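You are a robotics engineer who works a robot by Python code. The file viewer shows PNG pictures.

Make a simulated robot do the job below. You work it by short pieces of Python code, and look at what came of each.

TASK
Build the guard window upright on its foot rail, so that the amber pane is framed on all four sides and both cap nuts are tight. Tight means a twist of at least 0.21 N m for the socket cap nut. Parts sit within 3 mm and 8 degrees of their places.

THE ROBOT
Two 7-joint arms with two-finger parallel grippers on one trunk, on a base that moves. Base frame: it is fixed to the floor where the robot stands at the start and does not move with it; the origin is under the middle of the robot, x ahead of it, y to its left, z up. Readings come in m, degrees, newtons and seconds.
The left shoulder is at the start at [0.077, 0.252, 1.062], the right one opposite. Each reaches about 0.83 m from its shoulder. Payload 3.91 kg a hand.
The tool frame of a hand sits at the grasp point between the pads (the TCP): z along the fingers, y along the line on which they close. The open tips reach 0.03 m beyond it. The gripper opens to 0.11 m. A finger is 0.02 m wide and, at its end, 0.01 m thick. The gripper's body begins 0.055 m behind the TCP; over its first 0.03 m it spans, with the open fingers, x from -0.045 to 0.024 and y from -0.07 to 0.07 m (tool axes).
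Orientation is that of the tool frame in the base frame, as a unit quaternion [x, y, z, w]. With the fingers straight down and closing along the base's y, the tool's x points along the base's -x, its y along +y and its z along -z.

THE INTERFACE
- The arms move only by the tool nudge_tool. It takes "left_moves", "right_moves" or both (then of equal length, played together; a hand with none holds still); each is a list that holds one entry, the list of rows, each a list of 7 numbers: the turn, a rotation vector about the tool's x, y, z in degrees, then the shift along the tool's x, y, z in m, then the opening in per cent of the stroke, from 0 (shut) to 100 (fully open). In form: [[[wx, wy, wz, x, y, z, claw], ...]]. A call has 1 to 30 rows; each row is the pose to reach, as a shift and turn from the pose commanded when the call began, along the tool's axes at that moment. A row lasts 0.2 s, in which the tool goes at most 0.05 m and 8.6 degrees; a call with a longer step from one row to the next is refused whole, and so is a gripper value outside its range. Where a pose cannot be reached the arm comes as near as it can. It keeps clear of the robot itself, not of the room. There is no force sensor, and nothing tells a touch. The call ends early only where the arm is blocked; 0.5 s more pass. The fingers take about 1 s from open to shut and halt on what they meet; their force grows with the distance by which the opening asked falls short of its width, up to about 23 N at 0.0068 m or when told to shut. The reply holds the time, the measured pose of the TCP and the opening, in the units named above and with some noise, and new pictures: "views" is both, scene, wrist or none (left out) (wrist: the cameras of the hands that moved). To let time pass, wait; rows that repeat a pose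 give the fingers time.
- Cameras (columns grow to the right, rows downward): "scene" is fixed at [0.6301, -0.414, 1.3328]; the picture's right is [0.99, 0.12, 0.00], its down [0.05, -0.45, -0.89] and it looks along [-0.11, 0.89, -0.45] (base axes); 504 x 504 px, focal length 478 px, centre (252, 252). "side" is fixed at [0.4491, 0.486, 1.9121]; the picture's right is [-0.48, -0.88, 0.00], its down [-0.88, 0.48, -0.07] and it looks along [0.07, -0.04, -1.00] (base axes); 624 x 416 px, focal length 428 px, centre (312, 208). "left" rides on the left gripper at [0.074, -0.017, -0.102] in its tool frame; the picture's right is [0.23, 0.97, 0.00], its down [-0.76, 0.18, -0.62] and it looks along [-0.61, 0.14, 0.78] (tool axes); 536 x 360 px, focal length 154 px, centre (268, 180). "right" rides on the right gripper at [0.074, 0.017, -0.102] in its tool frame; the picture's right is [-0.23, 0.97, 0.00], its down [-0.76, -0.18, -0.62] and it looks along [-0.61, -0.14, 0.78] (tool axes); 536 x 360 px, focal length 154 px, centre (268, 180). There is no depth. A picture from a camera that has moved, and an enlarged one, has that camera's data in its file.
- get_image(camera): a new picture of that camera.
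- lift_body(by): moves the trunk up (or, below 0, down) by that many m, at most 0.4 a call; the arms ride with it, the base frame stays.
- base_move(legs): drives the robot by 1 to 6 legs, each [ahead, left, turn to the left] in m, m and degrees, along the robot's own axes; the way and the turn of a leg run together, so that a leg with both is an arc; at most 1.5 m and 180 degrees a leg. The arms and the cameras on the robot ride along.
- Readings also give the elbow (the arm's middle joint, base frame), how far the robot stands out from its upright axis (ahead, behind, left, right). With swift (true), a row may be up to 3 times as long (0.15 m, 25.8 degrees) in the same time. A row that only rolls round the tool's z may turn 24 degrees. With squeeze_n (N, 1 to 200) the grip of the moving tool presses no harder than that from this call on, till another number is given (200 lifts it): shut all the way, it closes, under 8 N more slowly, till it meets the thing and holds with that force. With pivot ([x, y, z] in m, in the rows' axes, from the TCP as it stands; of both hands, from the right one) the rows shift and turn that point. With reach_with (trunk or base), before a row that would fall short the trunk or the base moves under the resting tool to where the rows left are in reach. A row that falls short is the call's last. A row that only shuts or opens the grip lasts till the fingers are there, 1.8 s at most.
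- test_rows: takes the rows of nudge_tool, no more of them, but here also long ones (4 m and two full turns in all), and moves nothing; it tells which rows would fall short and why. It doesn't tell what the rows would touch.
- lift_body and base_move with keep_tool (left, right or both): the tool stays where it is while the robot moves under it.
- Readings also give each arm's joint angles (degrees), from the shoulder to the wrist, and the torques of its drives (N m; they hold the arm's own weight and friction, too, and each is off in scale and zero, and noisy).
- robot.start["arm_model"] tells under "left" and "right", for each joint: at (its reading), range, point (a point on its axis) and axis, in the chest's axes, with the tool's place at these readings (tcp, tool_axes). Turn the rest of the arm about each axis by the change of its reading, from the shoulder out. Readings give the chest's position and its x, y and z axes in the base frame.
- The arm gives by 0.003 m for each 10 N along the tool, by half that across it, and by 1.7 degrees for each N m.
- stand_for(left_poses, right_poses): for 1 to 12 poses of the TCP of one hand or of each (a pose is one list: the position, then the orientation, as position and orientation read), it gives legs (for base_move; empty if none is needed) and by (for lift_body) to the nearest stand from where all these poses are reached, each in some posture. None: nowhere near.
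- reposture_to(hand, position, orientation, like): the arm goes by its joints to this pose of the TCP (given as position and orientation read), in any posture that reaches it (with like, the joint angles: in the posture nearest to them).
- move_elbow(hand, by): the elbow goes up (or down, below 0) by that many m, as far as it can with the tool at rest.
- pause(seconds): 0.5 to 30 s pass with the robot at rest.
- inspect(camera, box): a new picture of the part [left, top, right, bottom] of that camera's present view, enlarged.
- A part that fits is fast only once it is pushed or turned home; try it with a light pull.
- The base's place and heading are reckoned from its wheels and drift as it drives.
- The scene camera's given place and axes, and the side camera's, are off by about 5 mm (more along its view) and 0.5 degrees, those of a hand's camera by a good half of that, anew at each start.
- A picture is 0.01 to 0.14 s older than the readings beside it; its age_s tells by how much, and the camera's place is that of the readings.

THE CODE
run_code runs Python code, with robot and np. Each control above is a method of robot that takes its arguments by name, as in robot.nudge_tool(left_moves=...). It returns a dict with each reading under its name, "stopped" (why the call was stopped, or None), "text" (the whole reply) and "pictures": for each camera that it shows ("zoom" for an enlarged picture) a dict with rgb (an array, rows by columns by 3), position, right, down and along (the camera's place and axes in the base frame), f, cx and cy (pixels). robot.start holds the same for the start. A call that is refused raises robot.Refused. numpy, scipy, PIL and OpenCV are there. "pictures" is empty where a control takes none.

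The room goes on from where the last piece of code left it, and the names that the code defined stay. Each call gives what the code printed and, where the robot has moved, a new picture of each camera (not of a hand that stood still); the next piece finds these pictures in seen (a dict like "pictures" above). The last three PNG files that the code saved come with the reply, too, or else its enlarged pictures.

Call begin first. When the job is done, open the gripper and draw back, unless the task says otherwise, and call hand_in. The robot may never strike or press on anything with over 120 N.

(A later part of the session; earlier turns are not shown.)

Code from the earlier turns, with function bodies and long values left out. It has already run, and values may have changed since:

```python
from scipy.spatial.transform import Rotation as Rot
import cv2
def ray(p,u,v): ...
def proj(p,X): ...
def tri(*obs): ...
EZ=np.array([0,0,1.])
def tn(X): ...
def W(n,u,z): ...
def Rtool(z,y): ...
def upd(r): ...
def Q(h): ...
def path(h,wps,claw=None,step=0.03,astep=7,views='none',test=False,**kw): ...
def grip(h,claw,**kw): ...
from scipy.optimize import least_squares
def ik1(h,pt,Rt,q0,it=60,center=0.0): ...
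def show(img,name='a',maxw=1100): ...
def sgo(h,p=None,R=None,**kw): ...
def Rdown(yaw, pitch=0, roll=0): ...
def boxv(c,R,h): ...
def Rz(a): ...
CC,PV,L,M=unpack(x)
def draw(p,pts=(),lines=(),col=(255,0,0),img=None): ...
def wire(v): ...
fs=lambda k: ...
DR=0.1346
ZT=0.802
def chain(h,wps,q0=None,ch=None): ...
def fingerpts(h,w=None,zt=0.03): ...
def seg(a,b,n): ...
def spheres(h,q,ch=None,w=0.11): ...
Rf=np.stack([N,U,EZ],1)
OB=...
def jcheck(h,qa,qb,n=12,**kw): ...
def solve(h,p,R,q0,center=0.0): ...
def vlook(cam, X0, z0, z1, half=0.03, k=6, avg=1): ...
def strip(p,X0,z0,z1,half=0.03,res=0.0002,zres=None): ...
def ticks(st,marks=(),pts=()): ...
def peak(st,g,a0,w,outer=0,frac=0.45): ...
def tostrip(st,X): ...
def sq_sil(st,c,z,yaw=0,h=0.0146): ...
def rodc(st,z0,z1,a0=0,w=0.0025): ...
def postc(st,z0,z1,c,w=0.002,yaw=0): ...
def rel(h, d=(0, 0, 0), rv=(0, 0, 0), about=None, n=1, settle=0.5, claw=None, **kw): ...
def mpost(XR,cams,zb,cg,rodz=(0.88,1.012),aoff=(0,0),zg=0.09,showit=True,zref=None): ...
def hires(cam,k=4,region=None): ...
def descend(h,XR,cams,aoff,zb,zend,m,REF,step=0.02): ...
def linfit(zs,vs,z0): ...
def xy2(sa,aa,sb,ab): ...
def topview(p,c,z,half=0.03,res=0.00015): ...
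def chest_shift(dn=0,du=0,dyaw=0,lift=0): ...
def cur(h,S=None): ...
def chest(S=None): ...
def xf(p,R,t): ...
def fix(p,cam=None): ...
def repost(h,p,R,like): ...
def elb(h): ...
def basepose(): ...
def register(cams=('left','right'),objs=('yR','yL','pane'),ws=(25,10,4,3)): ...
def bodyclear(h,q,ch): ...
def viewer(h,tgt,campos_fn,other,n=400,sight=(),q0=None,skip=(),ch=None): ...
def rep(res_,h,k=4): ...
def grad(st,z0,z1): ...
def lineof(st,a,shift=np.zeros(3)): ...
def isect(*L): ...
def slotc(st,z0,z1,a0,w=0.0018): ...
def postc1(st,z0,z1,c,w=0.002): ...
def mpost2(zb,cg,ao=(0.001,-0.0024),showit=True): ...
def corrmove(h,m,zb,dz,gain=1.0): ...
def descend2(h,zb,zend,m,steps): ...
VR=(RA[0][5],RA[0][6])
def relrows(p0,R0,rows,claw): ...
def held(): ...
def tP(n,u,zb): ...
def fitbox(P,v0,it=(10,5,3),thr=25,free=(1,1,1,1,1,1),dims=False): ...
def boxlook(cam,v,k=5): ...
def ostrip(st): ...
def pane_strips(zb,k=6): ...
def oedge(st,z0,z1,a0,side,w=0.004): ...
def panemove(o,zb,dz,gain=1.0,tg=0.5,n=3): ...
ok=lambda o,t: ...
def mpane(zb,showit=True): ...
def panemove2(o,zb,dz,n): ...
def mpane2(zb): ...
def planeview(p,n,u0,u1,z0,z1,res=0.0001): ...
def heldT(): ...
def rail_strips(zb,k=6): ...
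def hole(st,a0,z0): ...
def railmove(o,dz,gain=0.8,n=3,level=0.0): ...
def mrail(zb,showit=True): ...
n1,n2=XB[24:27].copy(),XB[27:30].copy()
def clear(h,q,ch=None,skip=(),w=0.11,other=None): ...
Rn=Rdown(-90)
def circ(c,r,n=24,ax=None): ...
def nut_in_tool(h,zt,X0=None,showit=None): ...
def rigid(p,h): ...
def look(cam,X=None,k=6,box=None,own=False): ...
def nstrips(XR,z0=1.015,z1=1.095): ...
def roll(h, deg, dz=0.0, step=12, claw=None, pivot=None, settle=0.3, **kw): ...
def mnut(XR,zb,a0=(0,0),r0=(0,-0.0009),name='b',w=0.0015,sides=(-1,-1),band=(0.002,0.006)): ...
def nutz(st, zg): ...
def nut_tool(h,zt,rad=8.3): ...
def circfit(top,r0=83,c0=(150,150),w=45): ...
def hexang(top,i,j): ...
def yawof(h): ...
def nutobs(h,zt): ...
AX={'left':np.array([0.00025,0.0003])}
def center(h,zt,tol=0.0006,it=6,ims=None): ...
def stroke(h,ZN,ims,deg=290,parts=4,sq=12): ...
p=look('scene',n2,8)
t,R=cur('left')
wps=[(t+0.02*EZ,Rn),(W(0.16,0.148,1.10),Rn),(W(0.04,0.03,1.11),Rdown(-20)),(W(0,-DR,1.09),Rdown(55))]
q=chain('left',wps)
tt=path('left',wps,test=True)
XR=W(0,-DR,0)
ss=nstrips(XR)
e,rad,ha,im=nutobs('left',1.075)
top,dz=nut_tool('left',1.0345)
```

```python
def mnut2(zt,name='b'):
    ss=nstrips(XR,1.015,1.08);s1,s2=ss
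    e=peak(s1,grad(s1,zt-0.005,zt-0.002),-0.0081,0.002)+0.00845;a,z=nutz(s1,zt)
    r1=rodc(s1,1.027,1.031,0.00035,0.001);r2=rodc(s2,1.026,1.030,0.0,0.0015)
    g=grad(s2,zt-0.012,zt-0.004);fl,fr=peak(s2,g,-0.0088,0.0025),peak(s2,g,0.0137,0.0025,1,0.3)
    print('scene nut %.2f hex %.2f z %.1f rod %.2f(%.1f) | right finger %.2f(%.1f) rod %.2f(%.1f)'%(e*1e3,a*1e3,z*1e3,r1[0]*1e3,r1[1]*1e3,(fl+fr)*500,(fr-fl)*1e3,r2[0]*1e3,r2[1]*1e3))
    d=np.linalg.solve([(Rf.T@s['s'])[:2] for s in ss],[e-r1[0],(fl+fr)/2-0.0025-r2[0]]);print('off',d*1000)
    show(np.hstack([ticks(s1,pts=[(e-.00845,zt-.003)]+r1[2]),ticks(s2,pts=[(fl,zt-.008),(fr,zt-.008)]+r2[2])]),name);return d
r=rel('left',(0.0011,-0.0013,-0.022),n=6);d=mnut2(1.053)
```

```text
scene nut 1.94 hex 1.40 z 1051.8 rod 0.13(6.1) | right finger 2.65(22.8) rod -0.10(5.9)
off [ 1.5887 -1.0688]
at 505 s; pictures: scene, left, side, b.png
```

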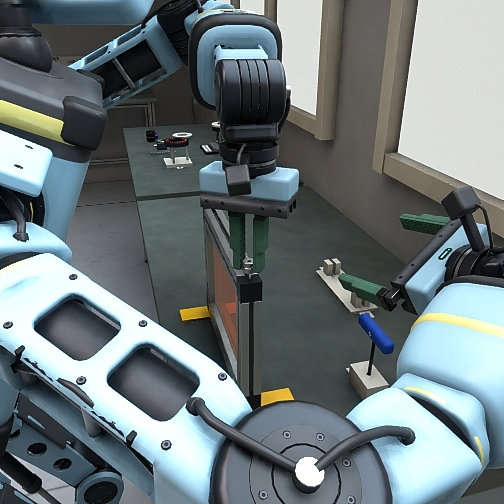

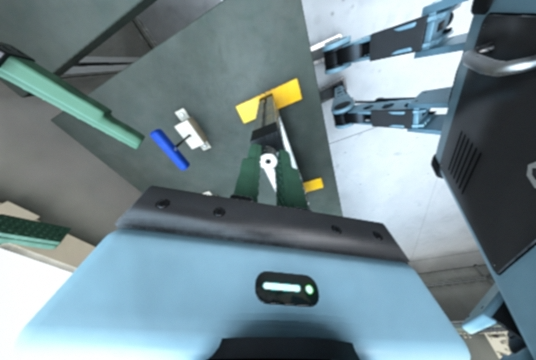

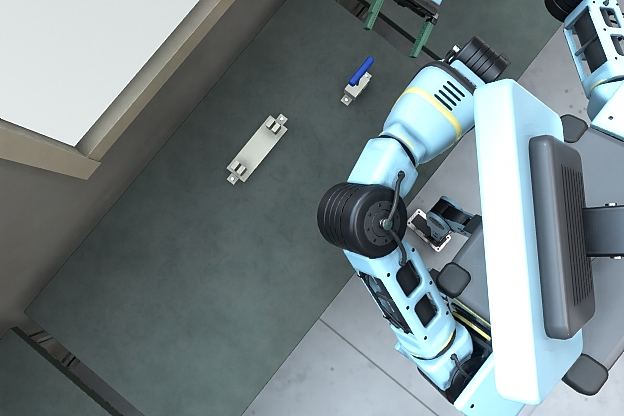

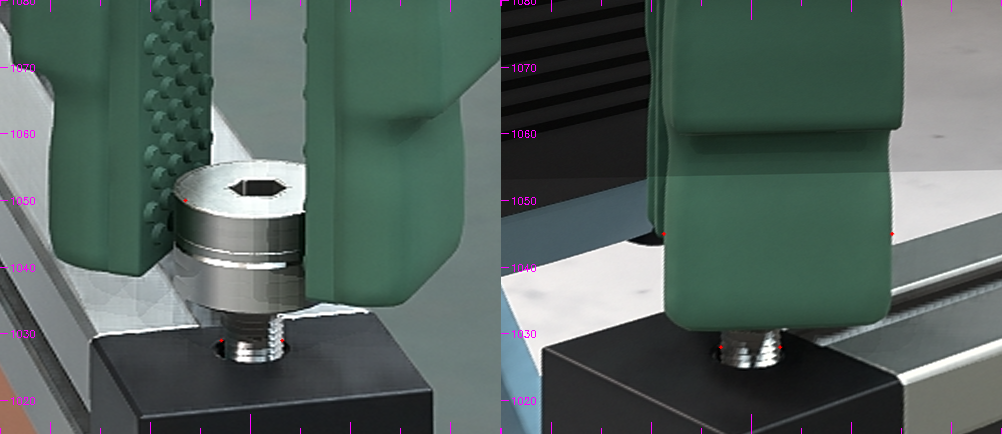

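```python
ims=[];zg=1.0518;zl=zg
for d in[(0,0,-0.002),(0,0,-0.002),(0,0,-0.0015),(0,0,-0.001)]:
    r=rel('left',d,n=2);ss=nstrips(XR,1.018,1.06);a,z=nutz(ss[0],zl-0.001);print(tn(cur('left')[0]),r['left_joint torques'],a*1000,z*1000)
    ims.append(np.vstack([ticks(s)[:,110:390] for s in ss]));zl=z
show(np.hstack(ims),'a',1200)
```

```text
[ 0.0025 -0.1355  1.0668] [15.58, 4.46, 6.92, -4.78, -0.05, -0.05, 0.01] 1.19999999999984 1049.1999999999932
[ 0.0009 -0.1354  1.0656] [15.9, 4.3, 7.08, -4.56, -0.04, -0.06, -0.02] 0.6999999999998431 1047.099999999992
[ 0.0009 -0.1354  1.0656] [14.06, 3.57, 5.76, -3.78, -0.03, 0.01, -0.02] 0.6999999999998431 1047.099999999992
[ 0.0008 -0.1354  1.0656] [13.55, 2.55, 5.46, -2.35, 0.33, -0.02, 0.08] 1.0999999999998407 1047.5499999999922
at 510 s; pictures: scene, left, side, a.png
```

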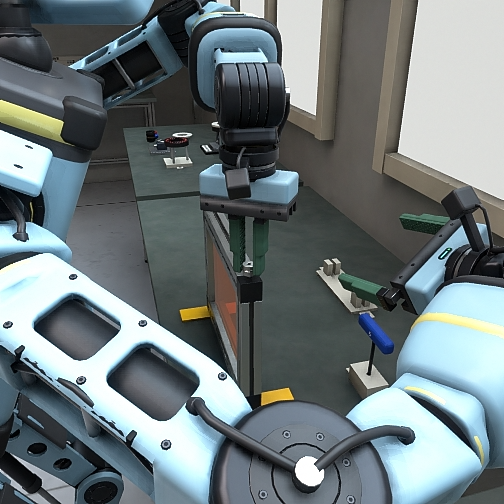

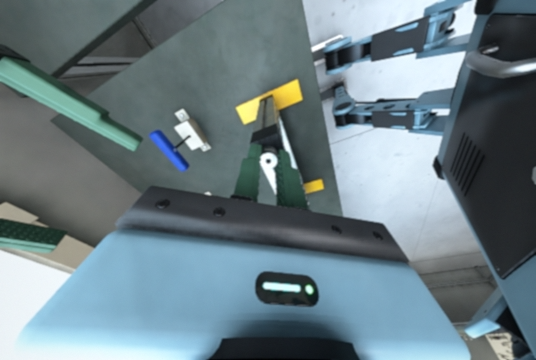

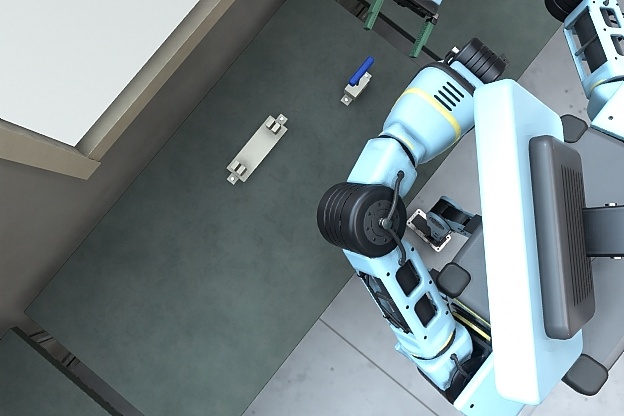

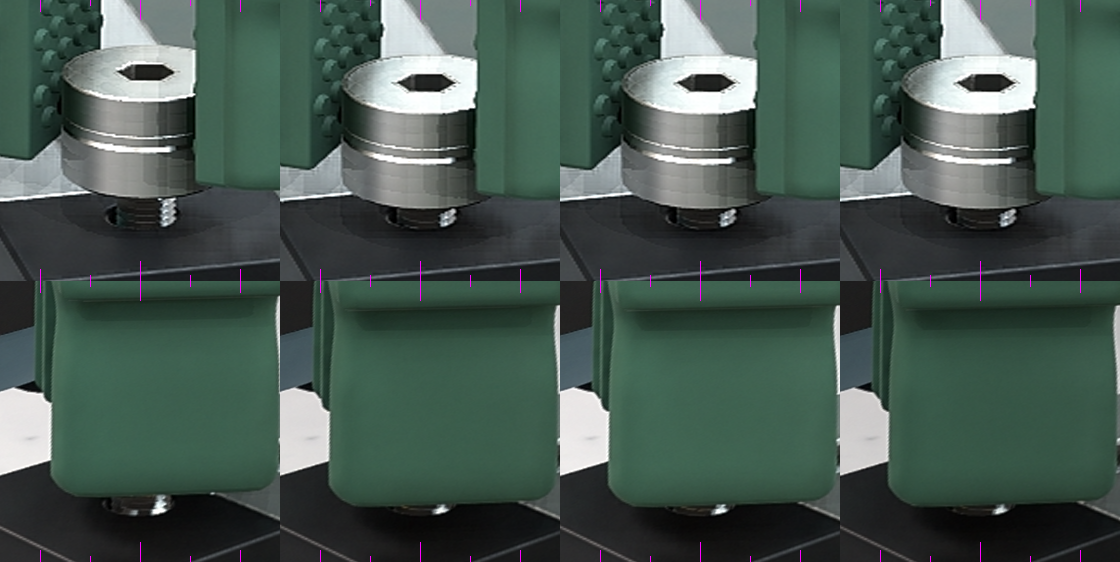

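```python
ims=[]
for i in range(3):
    r=roll('left',98,0.0002,step=10);ss=nstrips(XR,1.018,1.06);print(Q('left')[6],tn(cur('left')[0]),r['left_joint torques'],r['left_gripper_width'])
    ims.append(np.vstack([ticks(s)[:,110:390] for s in ss]))
    if abs(r['left_joint torques'][6])>0.3: break
show(np.hstack(ims),'a',1200)
```

```text
55.3 [ 0.0004 -0.1367  1.0642] [14.25, 1.5, 5.62, -1.36, 0.5, -0.67, 0.0] 0.0163
-41.3 [ 0.0005 -0.1359  1.0639] [15.34, 1.54, 6.14, -1.52, 0.05, -0.52, 0.0] 0.016
-138.4 [ 0.0005 -0.1354  1.0634] [15.21, 1.28, 6.34, -0.41, 0.02, -0.47, 0.01] 0.016
at 518 s; pictures: scene, left, side, a.png
```

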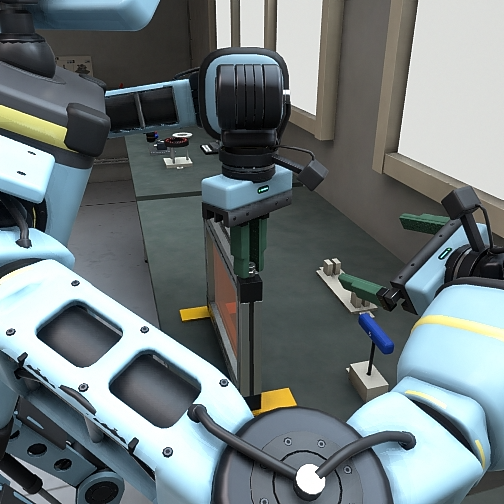

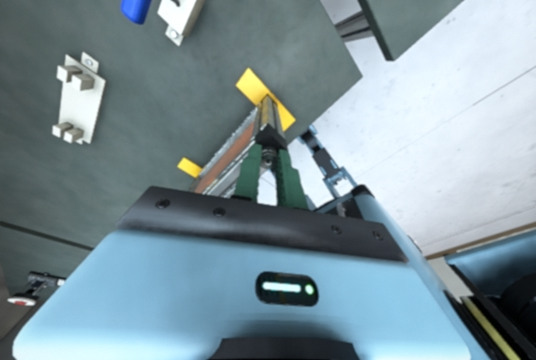

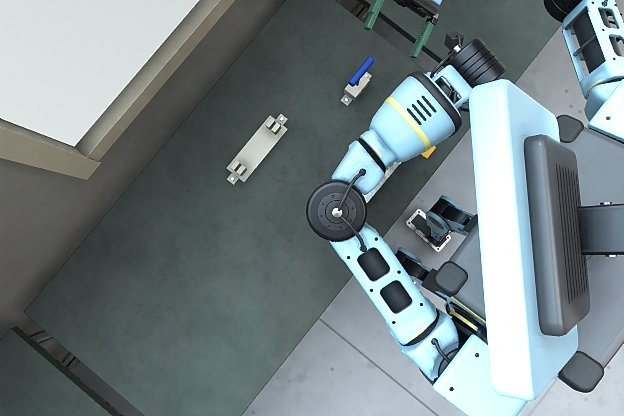

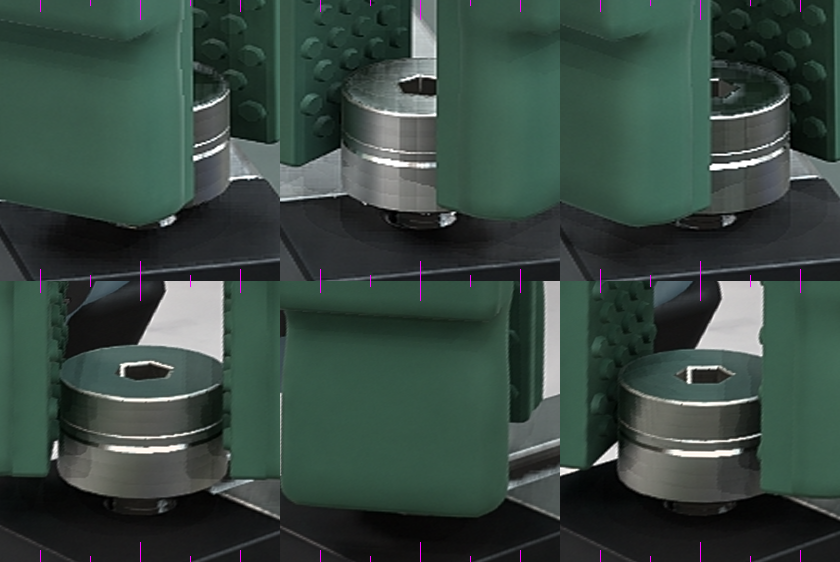

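```python
print(grip('left',27));r=rel('left',(0,0,0.0015),n=1);r=roll('left',-290,step=18);ZN=1.0465
ims=[];ims2=[];center('left',ZN);print(Q('left'),tn(cur('left')[0]))
for k in range(3):
    ZN,slip,stop=stroke('left',ZN,ims,sq=12,parts=3);st=nstrips(XR,1.018,1.06)[0];ims2.append(ticks(st)[:,100:400]);print(np.array(nutz(st,ZN))*1000)
    if abs(slip)>20 or stop: break
show(np.vstack([np.hstack(ims),np.hstack(ims2)]),'a',1200)
```

```text
0.0303
  nut in hand [ 1.35 -1.  ] 8.0 hex 22
  nut in hand [ 0.05 -0.6 ] 8.1 hex 22
  nut in hand [ 0.15 -0.5 ] 8.1 hex 21
[141.8  -9.1 -99.8  92.1 117.8 -75.8 145. ] [ 0.0015 -0.1357  1.0633]
  52.4 [ 0.0018 -0.1358  1.0631] [16.09, 1.65, 8.37, -2.84, 0.0, 0.6, 0.02] 0.0162
  -42.7 [ 0.0019 -0.1357  1.0623] [18.61, 2.29, 9.23, -2.76, -0.59, 0.1, 0.12] 0.0161
  -138.4 [ 0.0017 -0.1356  1.0621] [17.27, 0.55, 9.02, -0.05, 0.49, -0.13, 0.05] 0.0161
  nut in hand [ 0.45 -0.7 ] 8.1 hex 39
  nut in hand [ 0.45 -0.5 ] 8.0 hex 37
  nut in hand [ 0.45 -0.5 ] 8.0 hex 38
  nut in hand [-0.55  0.  ] 8.0 hex 37
turned 290, slip mod 60: 8
[   0.9 1046.2]
  52.4 [ 0.0004 -0.1353  1.0632] [15.89, 1.31, 7.43, -2.69, -0.15, 0.43, 0.0] 0.0164
  -42.9 [ 0.0011 -0.1376  1.0613] [16.57, 0.88, 8.94, -1.7, -0.15, 0.62, -0.01] 0.0166
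  -138.7 [ 0.0008 -0.138   1.0611] [17.48, -0.01, 9.59, -1.27, -0.15, 0.58, 0.04] 0.0166
  nut in hand [-0.75 -0.2 ] 8.1 hex 51
  nut in hand [-0.55 -0.4 ] 8.1 hex 50
  nut in hand [-0.55 -0.3 ] 8.1 hex 50
  nut in hand [0.05 0.5 ] 8.1 hex 50
turned 290, slip mod 60: 0
[   1.  1044.7]
  52.3 [ 0.0022 -0.1361  1.0618] [15.35, 2.09, 7.25, -2.17, -0.09, 0.03, 0.04] 0.0162
  -42.5 [ 0.0022 -0.1365  1.0593] [17.1, 1.02, 8.08, -1.69, 0.0, -0.15, 0.06] 0.0163
  -138.6 [ 0.0021 -0.1368  1.0591] [17.22, 0.53, 8.35, -0.79, -0.05, -0.04, 0.04] 0.0163
  nut in hand [ 1.45 -0.4 ] 8.0 hex 3
  nut in hand [-0.25  0.2 ] 8.0 hex 2
turned 290, slip mod 60: 3
[   1.5 1043.8]
at 578 s; pictures: scene, left, side, a.png
```

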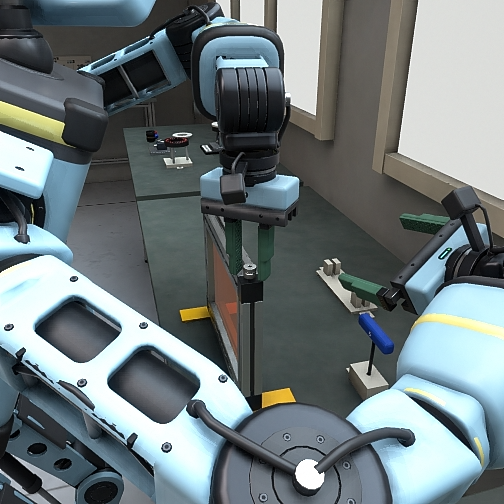

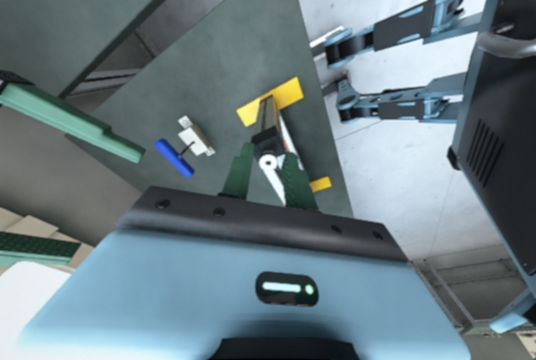

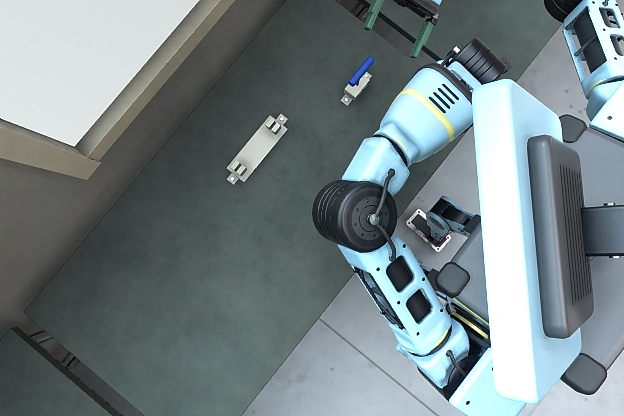

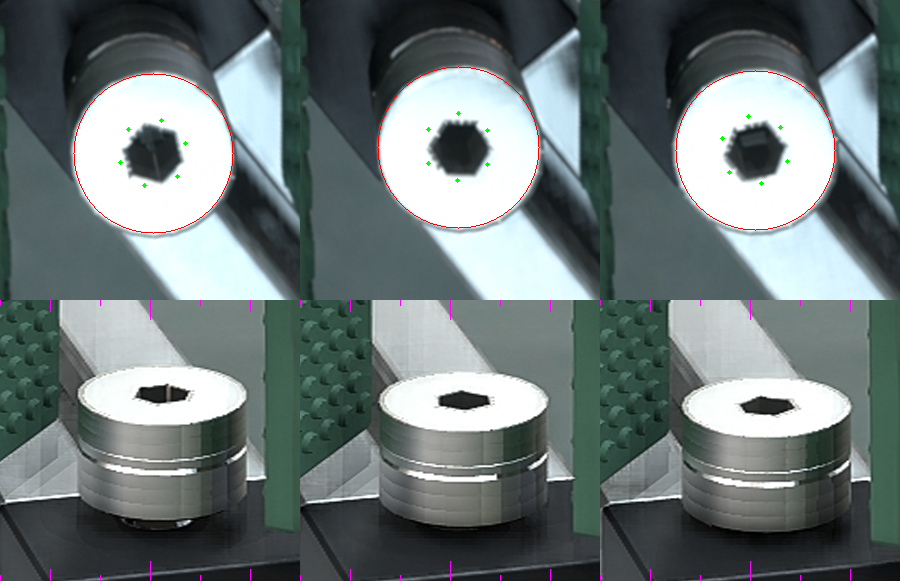

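```python
ims=[];ims2=[];zl=1.0441
for k in range(4):
    ZN,slip,stop=stroke('left',ZN,ims,sq=15,parts=3);st=nstrips(XR,1.018,1.06)[0];ims2.append(ticks(st)[:,100:400]);a,z=nutz(st,ZN);print(a*1000,z*1000)
    if stop or (zl-z<0.0004 and z<1.043): break
    zl=z
show(np.vstack([np.hstack(ims),np.hstack(ims2)]),'a',1200);print(tn(cur('left')[0]))
```

```text
53.1 [ 0.0016 -0.1355  1.0608] [15.82, 1.54, 7.82, -2.15, -0.02, 0.57, -0.03] 0.0165
  -42.4 [ 0.0018 -0.1367  1.0601] [16.49, 0.76, 8.75, -1.58, -0.04, 0.6, -0.03] 0.0164
  -138.6 [ 0.0019 -0.1371  1.0597] [16.75, 0.44, 8.24, -1.18, -0.05, 0.08, 0.09] 0.0162
  nut in hand [-0.75 -0.5 ] 8.0 hex 18
  nut in hand [ 0.05 -0.4 ] 8.1 hex 17
turned 290, slip mod 60: 5
2.199999999999834 1043.3499999999894
  53.0 [ 0.0021 -0.1362  1.0585] [16.65, 1.18, 8.62, -2.36, 0.01, 0.57, 0.05] 0.0164
  -42.3 [ 0.0036 -0.1368  1.0582] [17.23, 1.46, 8.11, -1.67, 0.08, -0.04, 0.06] 0.0164
  -138.3 [ 0.0035 -0.137   1.0582] [16.45, 0.91, 8.25, -0.44, 0.04, 0.21, 0.02] 0.0164
  nut in hand [-0.25 -0.1 ] 8.1 hex 27
turned 290, slip mod 60: -0
1.699999999999837 1042.449999999989
  53.1 [ 0.0041 -0.138   1.0589] [16.04, 2.16, 8.13, -1.45, 0.26, -0.16, 0.07] 0.0165
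  -42.5 [ 0.0039 -0.1376  1.0589] [16.7, 1.0, 8.33, -1.1, -0.08, -0.04, 0.08] 0.0164
  -138.5 [ 0.0027 -0.1358  1.056 ] [17.03, 0.55, 8.24, -0.54, 0.0, 0.02, 0.09] 0.0166
  nut in hand [-0.25 -0.3 ] 8.1 hex 58
turned 290, slip mod 60: 21
1.699999999999837 1042.1499999999887
[ 0.0021 -0.1374  1.0575]
at 624 s; pictures: scene, side, a.png
```

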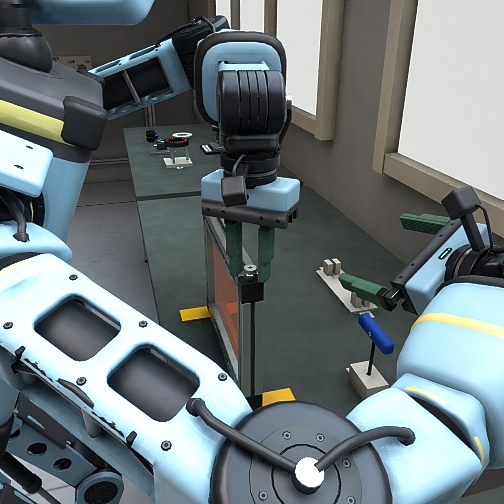

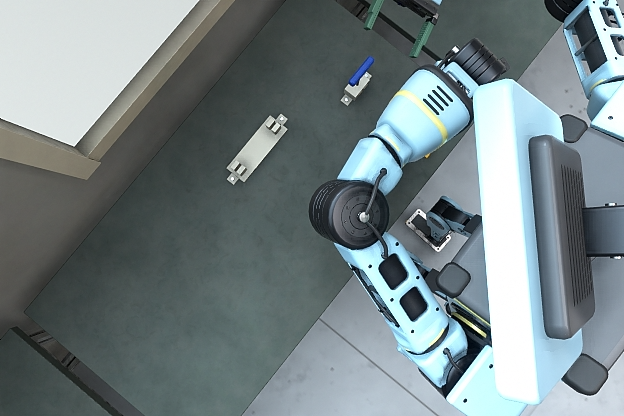

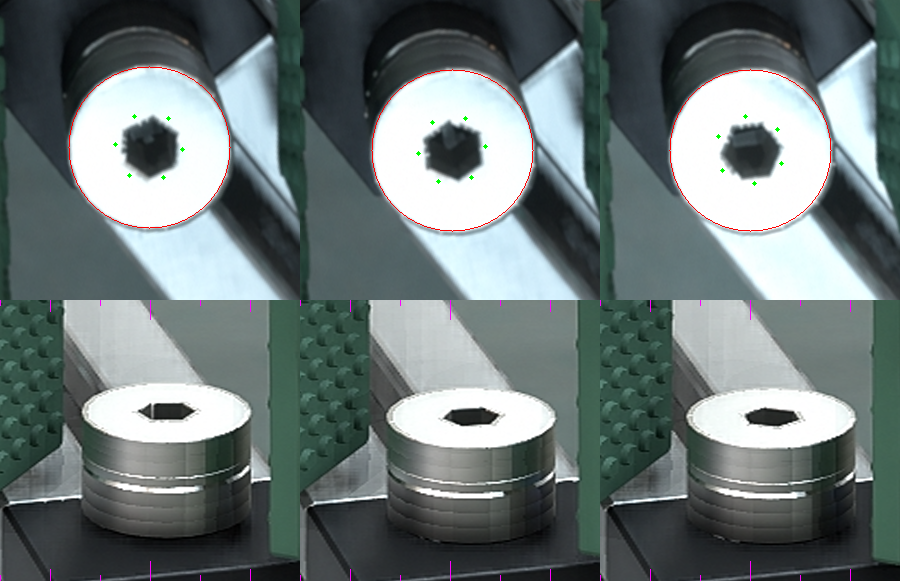

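```python
r=rel('left',(0,0,0.06),n=4,squeeze_n=200)
OB['nuts']=np.vstack([seg(W(0.002,s*DR,1.03),W(0.002,s*DR,1.043),3) for s in(-1,1)])
pv=W(0.15,-0.31,1.06);q,e=solve('right',pv,VR[1],Q('right'));print(q,e,clear('right',q))
r=sgo('right',pv,VR[1],step=0.02);print(Q('right'),elb('right'))
r=sgo('left',W(0.08,-0.06,1.12),Rdown(-20),step=0.02,claw=45);r=upd(robot.pause(seconds=0.5));print(Q('left'))
KP=W(0.19,-0.148,0.88)
ka,kb,kc=look('side',KP,6),look('right',KP,4),look('left',KP,4);kd=look('scene',KP,5)
show(ka,'a');show(np.hstack([kb['rgb'],kc['rgb']]),'b');show(kd,'c')
```

```text
[  82.9342   59.3815  -54.8476   76.541   -27.9994   93.26   -113.6941] 3.2953196433341467e-06 (0.159, 'key')
[  82.2   58.7  -54.4   75.6  -28.6   93.7 -114.2] [-0.1045 -0.529   1.0856]
[129.6   3.7 -84.9  88.2 106.4 -96.4  65.6]
at 630 s; pictures: scene, right, left, side, a.png, b.png, c.png
```

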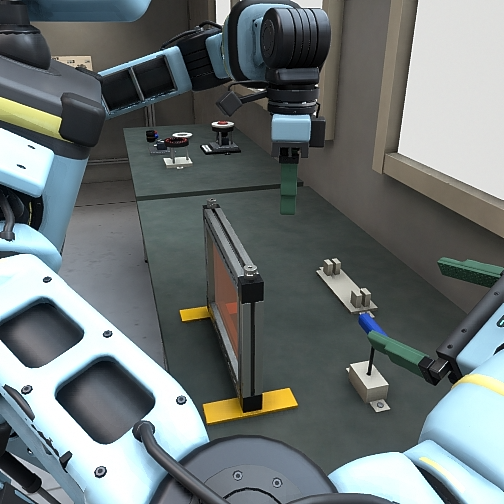

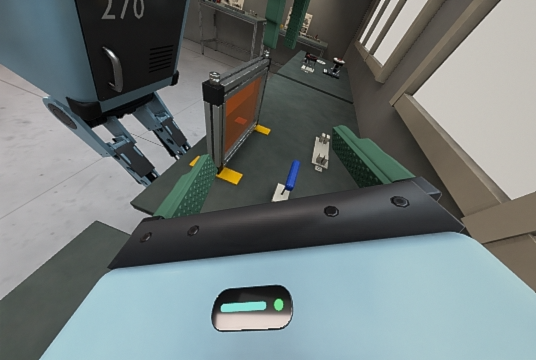

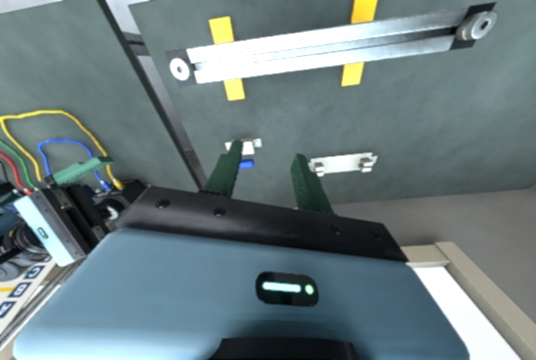

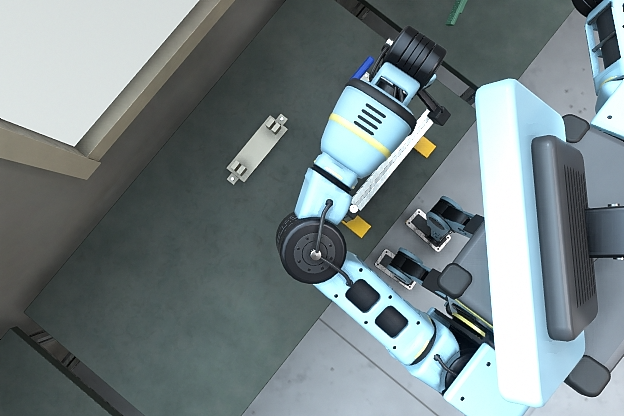

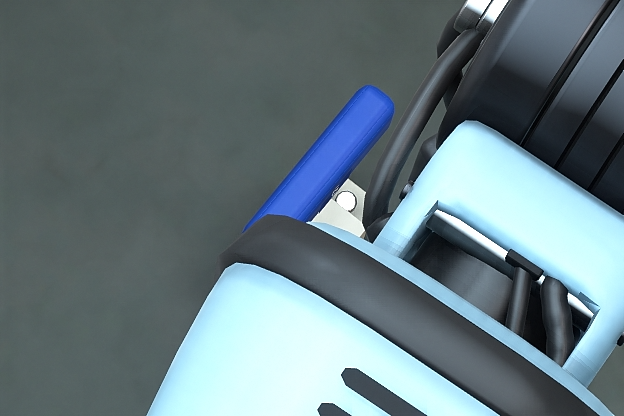

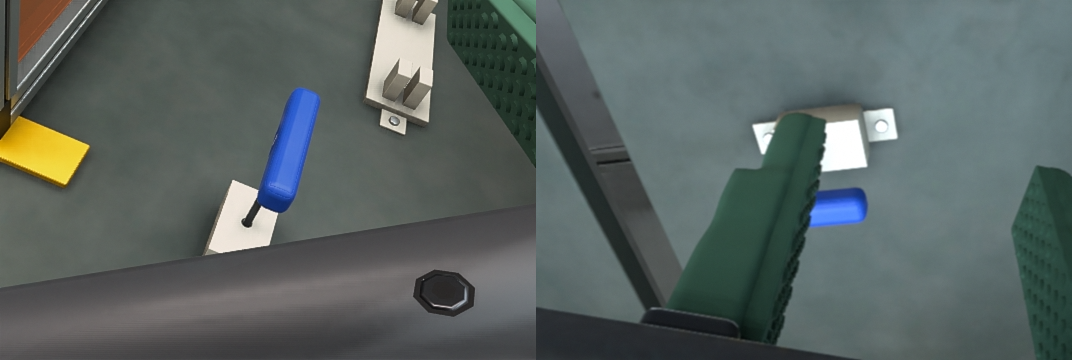

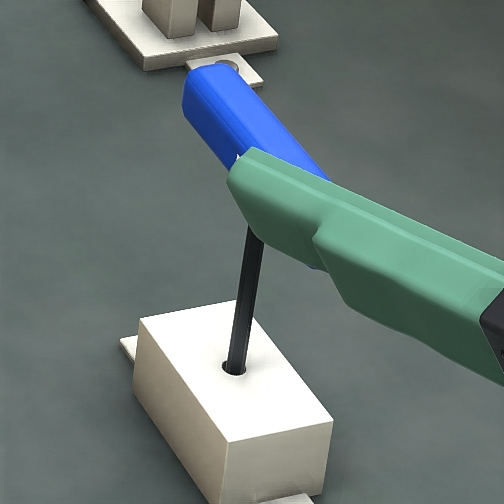

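```python
def bluec(p,c,rad=0.07):
    im=p['rgb'].astype(float);m=(im[...,2]-np.maximum(im[...,0],im[...,1]*0.9)>45).astype(np.uint8);m=cv2.morphologyEx(m,cv2.MORPH_CLOSE,np.ones((5,5)))
    n,L,stt,cen=cv2.connectedComponentsWithStats(m);q=proj(p,c)
    ks=[k for k in range(1,n) if stt[k,4]>300]
    k=min(ks,key=lambda k:np.linalg.norm(cen[k]-q));cs=cv2.findContours((L==k).astype(np.uint8),cv2.RETR_EXTERNAL,cv2.CHAIN_APPROX_NONE)[0][0][:,0]+0.5
    cs=cs+0.5*(cs-cs.mean(0))/np.linalg.norm(cs-cs.mean(0),axis=1)[:,None]
    return cs[::max(1,len(cs)//50)]
KC=W(0.19,-0.148,0.908)
kv=[PV['side'],PV['scene'],PV['r1'],PV['r4'],PV['l5'],kb]
RAYS=[np.array([np.r_[ray(p,*q)] for q in bluec(p,KC)]) for p in kv];RAYS=np.vstack(RAYS)
def kres(x):
    R=Rf@Rot.from_rotvec(x[3:6]).as_matrix();c=KC+Rf@x[:3];o=(RAYS[:,:3]-c)@R;d=RAYS[:,3:]@R;t0=-(o*d).sum(1)
    P=o[:,None]+(t0[:,None]+np.linspace(-0.05,0.05,201))[...,None]*d[:,None];q=np.abs(P)-(x[6:9]-x[9])
    return ((np.linalg.norm(np.maximum(q,0),axis=2)+np.minimum(q.max(2),0)).min(1)-x[9])*1000
s=least_squares(kres,[0,0,0,0,0,0,0.008,0.043,0.01,0.005],x_scale=0.01,loss='soft_l1',f_scale=0.3);x=s.x
KC=KC+Rf@x[:3];KR=Rf@Rot.from_rotvec(x[3:6]).as_matrix();KH=x[6:9];print(tn(KC),np.degrees(x[3:6]),x[6:]*1000,np.median(np.abs(s.fun)))
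HOLE,e=tri((kd,234,369),(kb,247,222),(fs('s_key'),397,283));print(tn(HOLE),e,Rf.T@(KC-HOLE))
show(np.hstack([draw(kb,[HOLE],wire(boxv(KC,KR,KH))+[(KC,KC-0.1*KR[:,2])]),draw(kd,[HOLE],wire(boxv(KC,KR,KH))+[(KC,KC-0.1*KR[:,2])])[100:460]]),'a')
for dn,du in[(0,0),(0.03,0),(0,-0.05)]:
    ch=chest_shift(dn,du);q,e=ik1('left',ch[1].T@(KC+0.012*EZ-ch[0]),ch[1].T@Rdown(-90),Q('left')-[0,0,0,0,0,0,70],center=0.2);print(dn,du,np.round(q),e)
```

```text
[ 0.1917 -0.1472  0.9121] [ 1.2929 -0.9574  0.6459] [ 8.6772 41.5222  9.8451  5.6359] 0.22782457045739893
[ 0.1911 -0.1445  0.8317] [0.0004 0.0005 0.0008] [ 0.0006 -0.0027  0.0804]
0 0 [108. -22. -94.  36.  88. -85. -32.] 9.847164422755732e-08
0.03 0 [109. -17. -95.  51.  89. -84. -23.] 6.954100533951968e-08
0 -0.05 [110. -10. -96.  54.  91. -84. -27.] 2.4511687141678834e-08
at 630 s; pictures: a.png
```

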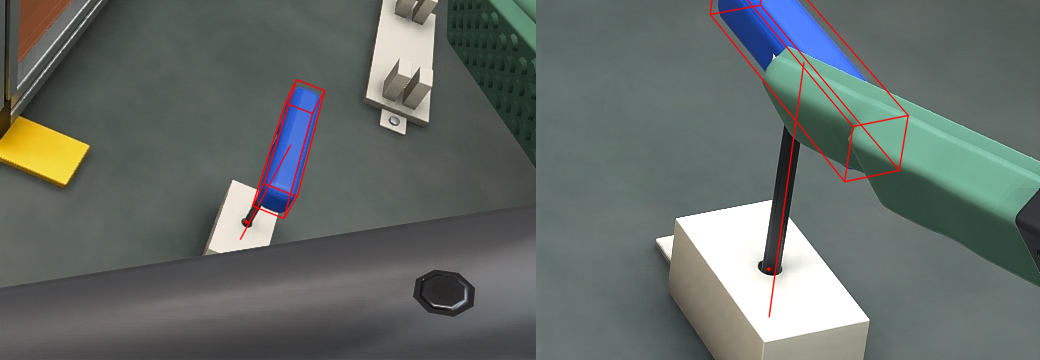

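```python
kz=(KC-HOLE)/np.linalg.norm(KC-HOLE);RgK=Rtool(-kz,KR[:,0]);gK=KC+0.013*kz
ch=chest_shift(0.0,-0.05)
q=chain('left',[(gK+0.15*kz,RgK),(gK,RgK)],ch=ch);print(clear('left',q,ch,skip=('key',),w=0.045,other=spheres('right',Q('right'),ch)))
q2,e=ik1('left',ch[1].T@(gK-ch[0]),ch[1].T@RgK,q+[-12,0,20,0,-15,0,0]);print(q2,clear('left',q2,ch,skip=('key',),w=0.045))
print(clear('right',Q('right'),ch),clear('left',Q('left'),ch))
r=upd(robot.base_move(legs=[[0,-0.05,0]]));r=upd(robot.pause(seconds=1.0));print(basepose())
r=sgo('left',gK+0.15*kz,RgK,step=0.02);print(Q('left'),elb('left'))
r=sgo('left',gK+0.045*kz,RgK,step=0.015);r=upd(robot.pause(seconds=0.5));print(Q('left'),elb('left'),clear('left',Q('left'),skip=('key',),w=0.045))
a=look('scene',gK,5);b=look('right',gK,4);c=look('left',KC,3);kw_=wire(boxv(KC,KR,KH))
show(draw(a,fingerpts('left',zt=0.028),kw_),'a');show(np.hstack([draw(b,fingerpts('left',zt=0.028),kw_),draw(c,fingerpts('left',zt=0.028),kw_)]),'b')
```

```text
[126. -14. -94.  47. 103. -95. -29.] minmargin 9 err 0.0000 elb [0.02 0.09 1.24] wr [ 0.19 -0.16  1.26]
[ 112.  -12. -101.   52.   95.  -83.  -27.] minmargin 10 err 0.0000 elb [0.03 0.1  1.16] wr [ 0.19 -0.15  1.11]
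(0.044, 'nuts')
[104.3719 -11.6857 -85.4291  51.8439  78.6463 -91.4296 -27.2255] (0.008, 'nuts')
(0.185, 'key') (0.072, 'toprail')
(array([-0.3432, -0.0586]), np.float64(23.00341732863639))
[121.7 -13.7 -86.1  47.5  94.7 -99.  -28.6] [0.0169 0.0905 1.2229]
[113.  -11.5 -91.9  52.8  90.2 -90.  -26.2] [0.0276 0.1086 1.1679] (0.051, 'nuts')
at 638 s; pictures: scene, right, left, side, a.png, b.png
```

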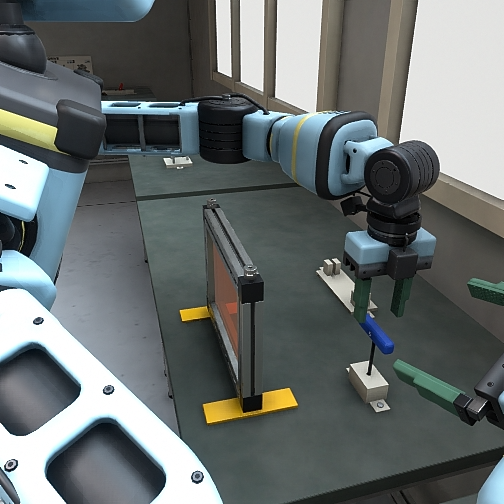

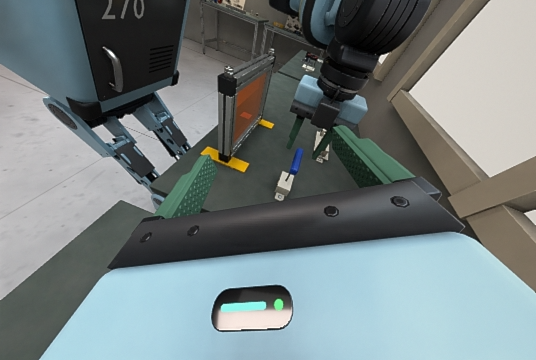

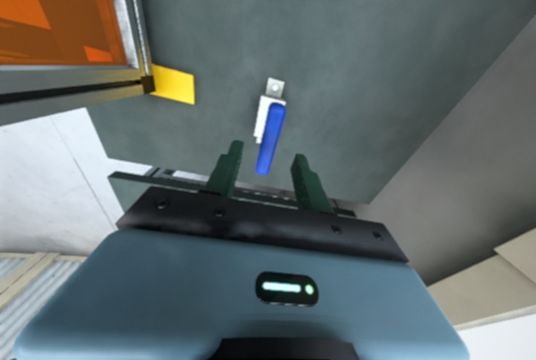

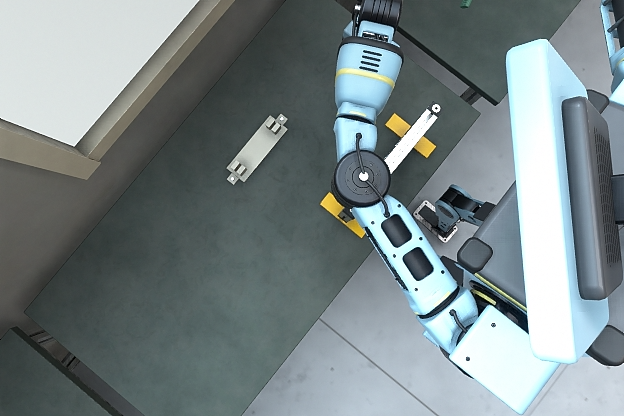

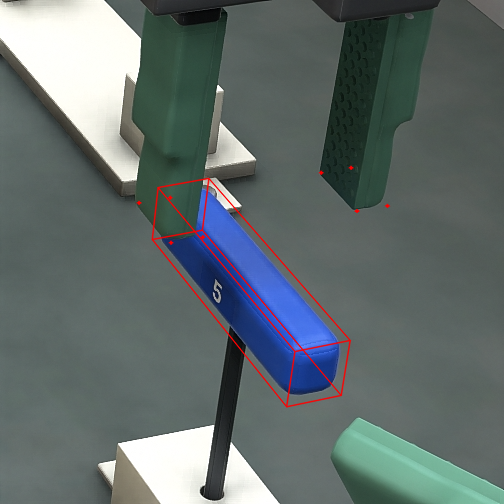

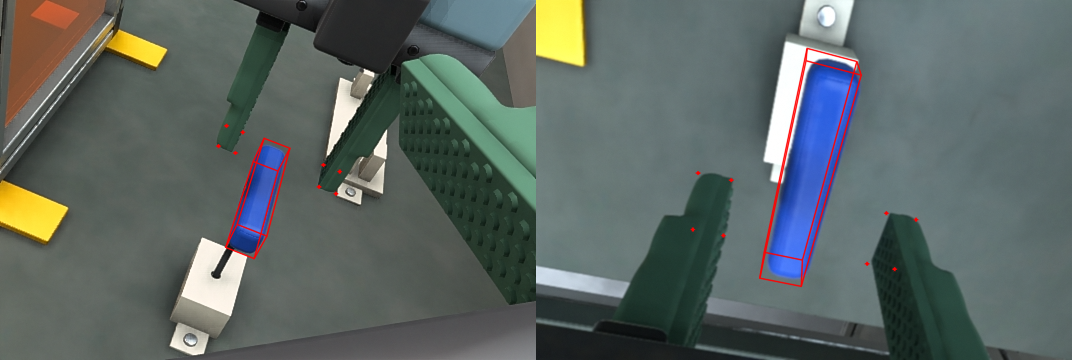

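```python
r=upd(robot.move_elbow(hand='left',by=0.03));print(Q('left'),elb('left'))
r=sgo('left',gK,RgK,step=0.01);r=upd(robot.pause(seconds=0.5));print(Q('left'),elb('left'),clear('left',Q('left'),skip=('key',),w=0.045),tn(cur('left')[0]),tn(gK))
def handle_fit(p,c,R,free=(0,1)):
    RY=np.array([np.r_[ray(p,*q)] for q in bluec(p,c)])
    def res(y):
        cc=c+y[0]*R[:,0]+y[1]*R[:,1];RR=R@Rz(y[2]);o=(RY[:,:3]-cc)@RR;d=RY[:,3:]@RR;t0=-(o*d).sum(1)
        P=o[:,None]+(t0[:,None]+np.linspace(-0.05,0.05,201))[...,None]*d[:,None];q=np.abs(P)-(KH-0.0056)
        return ((np.linalg.norm(np.maximum(q,0),axis=2)+np.minimum(q.max(2),0)).min(1)-0.0056)*1000
    s=least_squares(res,[0,0,0],x_scale=0.01,loss='soft_l1',f_scale=0.3);return c+s.x[0]*R[:,0]+s.x[1]*R[:,1],np.degrees(s.x[2]),np.median(np.abs(s.fun))
c=look('left',KC,2.5,own=True);cc,ya,md=handle_fit(c,KC,KR);t,R=cur('left');print(R.T@(cc-t)*1000,ya,md)
show(draw(c,fingerpts('left',zt=0.028),wire(boxv(cc,KR,KH))),'b')
a=look('scene',gK,5);show(draw(a,fingerpts('left',zt=0.028),kw_),'a')
```

```text
[ 120.2  -12.5 -105.1   52.9  104.6  -82.7  -27.1] [0.0208 0.1003 1.2   ]
left err [-0.0001  0.0022 -0.0009] [ 0.0564 -0.2632  0.0193]
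[ 115.5  -12.3 -106.4   52.8  101.3  -79.5  -26.9] [0.0275 0.1021 1.1712] (0.056, 'nuts') [ 0.1925 -0.1455  0.9245] [ 0.1918 -0.1476  0.9251]
[-1.7712  0.6732 12.3381] -0.035661033311748344 0.47668491868430724
at 640 s; pictures: scene, left, side, b.png, a.png
```

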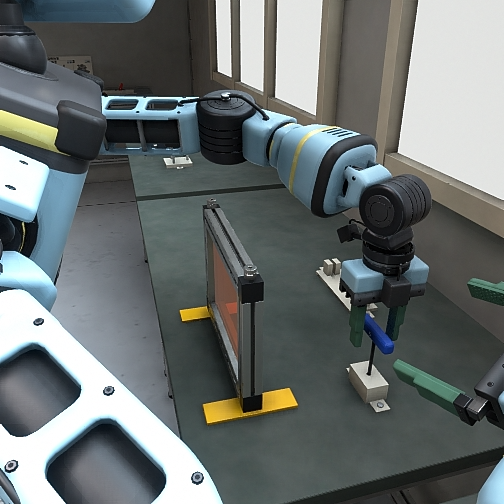

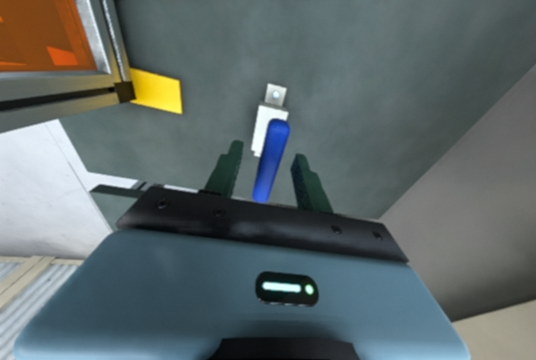

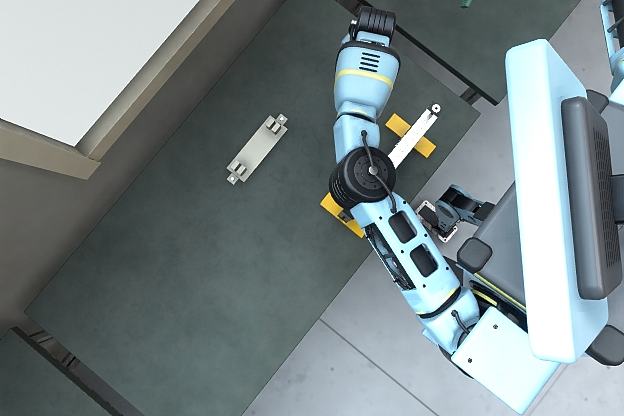

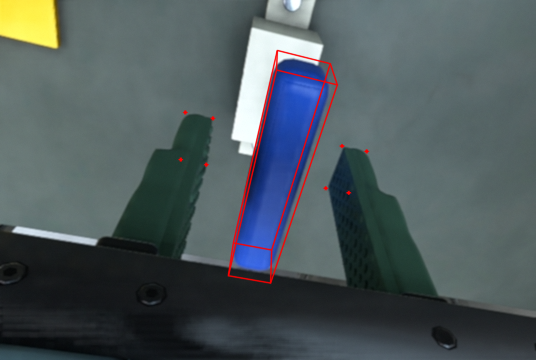

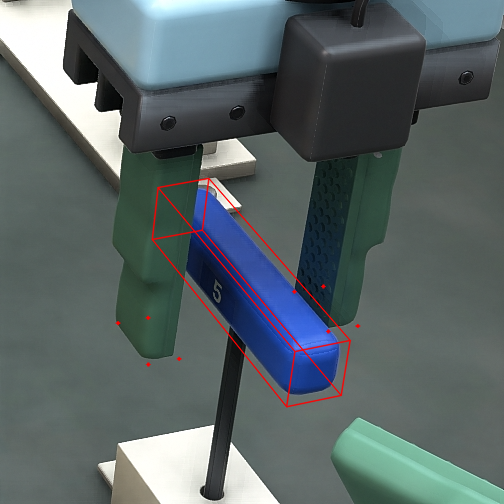

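```python
for i in range(4):
    t,R=cur('left');err=(R.T@(cc-t))[:2]-AX['left']
    if np.linalg.norm(err)<0.0007: break
    r=rel('left',Rf.T@R@np.r_[0.4*err,0]);c=look('left',KC,2.5,own=True);cc,ya,md=handle_fit(c,KC,KR);t,R=cur('left');print(R.T@(cc-t)*1000)
print(grip('left',0));r=upd(robot.pause(seconds=0.5));TK0=cur('left');print(r['left_joint torques'])
r=sgo('left',TK0[0]+0.045*kz,TK0[1],step=0.007);r=upd(robot.pause(seconds=0.5));print(r['left_joint torques'],r['left_gripper_width'],tn(cur('left')[0]))
XK=np.r_[HOLE[:2],0]
ss=[strip(vlook(c,XK,0.81,0.97,0.03),XK,0.81,0.97,0.025,0.000125,0.00025) for c in('scene','right')];show(np.hstack([ticks(s) for s in ss]),'a')
```

```text
[-0.9788  1.0599 13.173 ]
[ 0.031   0.6318 13.9187]
0.0172
[21.27, -0.06, 5.88, -2.25, -0.09, -0.13, 0.02]
[21.58, 0.65, 6.01, -2.6, -0.09, -0.06, -0.01] 0.0172 [ 0.1935 -0.1509  0.9698]
at 646 s; pictures: scene, left, side, a.png
```

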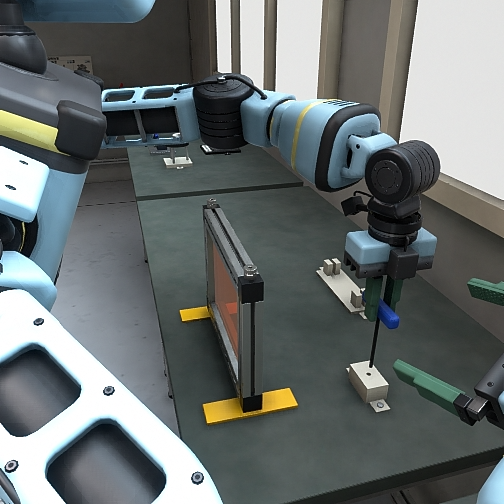

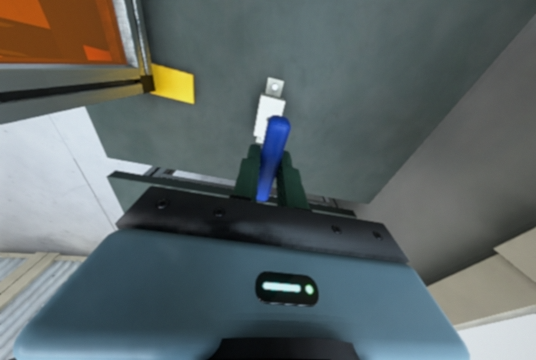

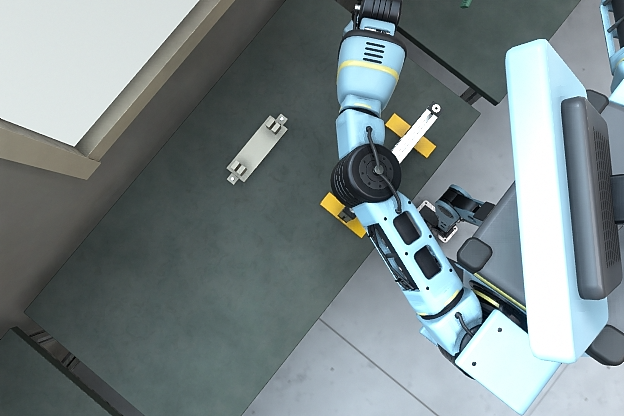

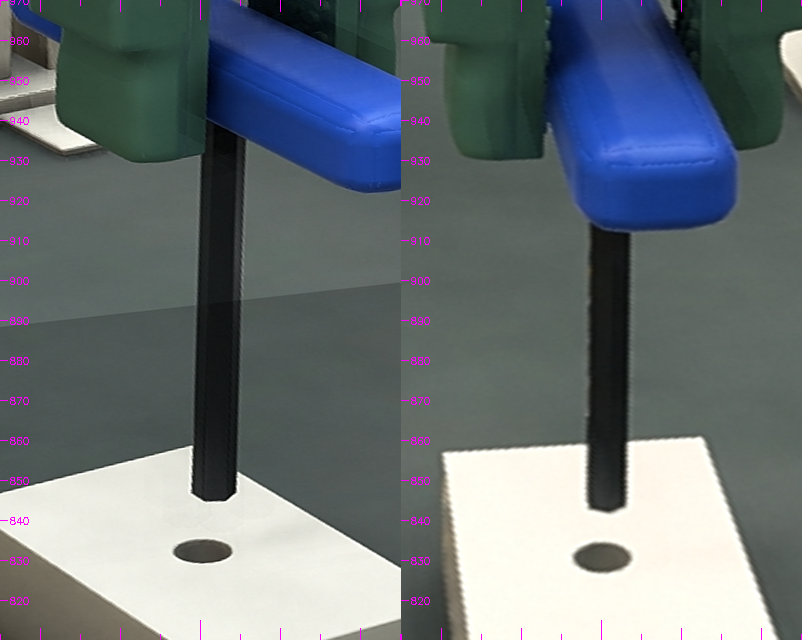

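```python
LK=0.1235
RK=Rdown(28)
wps=[(W(0.17,-0.13,1.05),Rdown(-90)),(W(0.11,-0.11,1.20),Rdown(-50)),(W(0.002,-DR-0.001,1.042+LK+0.025),RK)]
q=chain('left',wps);t=path('left',wps,test=True);print(t)
if 'short' not in t: r=path('left',wps,step=0.018);print(Q('left'),elb('left'))
pv=W(0.165,-0.2,1.07);q,e=solve('right',pv,VR[1],Q('right'));print(q,e,clear('right',q,other=spheres('left',Q('left'),w=0.02)))
r=sgo('right',pv,VR[1],step=0.02);r=upd(robot.pause(seconds=0.5));print(Q('right'),elb('right'))
def kstrips(XR,z0=1.02,z1=1.15,zr=0.0002): return [strip(vlook(c,XR,z0,z1,0.02),XR,z0,z1,0.02,0.0001,zr) for c in('scene','right')]
XR=W(0.002,-DR-0.001,0)
ss=kstrips(XR);show(np.hstack([ticks(s) for s in ss]),'a');print([Rf.T@s['s'] for s in ss])
```

```text
[128.  -5. -99.  66. 107. -87. -22.] minmargin 13 err 0.0000 elb [0.03 0.14 1.25] wr [ 0.17 -0.13  1.24]
[144.   0. -92.  72. 120. -97.  22.] minmargin 18 err 0.0000 elb [-0.01  0.17  1.34] wr [ 0.11 -0.11  1.39]
[150.   0. -91.  91. 127. -89. 117.] minmargin 19 err 0.0000 elb [-0.03  0.17  1.37] wr [ 0.   -0.14  1.38]
every row is in reach
[152.    0.4 -93.   91.2 129.  -87.2 115.6] [-0.0337  0.1737  1.3775]
[  86.3355   46.8221  -59.4858   86.6409  -33.817    73.2318 -104.4476] 1.2047513574794612e-05 (0.092, 'toprail')
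right err [-0.0001 -0.0011 -0.0021] [-0.1327 -0.1767 -0.1421]
[  85.8   46.7  -58.8   86.5  -34.5   73.5 -104.3] [-0.0522 -0.5283  1.0695]
[array([ 0.9663, -0.2573,  0.    ]), array([0.6696, 0.7428, 0.    ])]
at 654 s; pictures: scene, right, left, side, a.png
```

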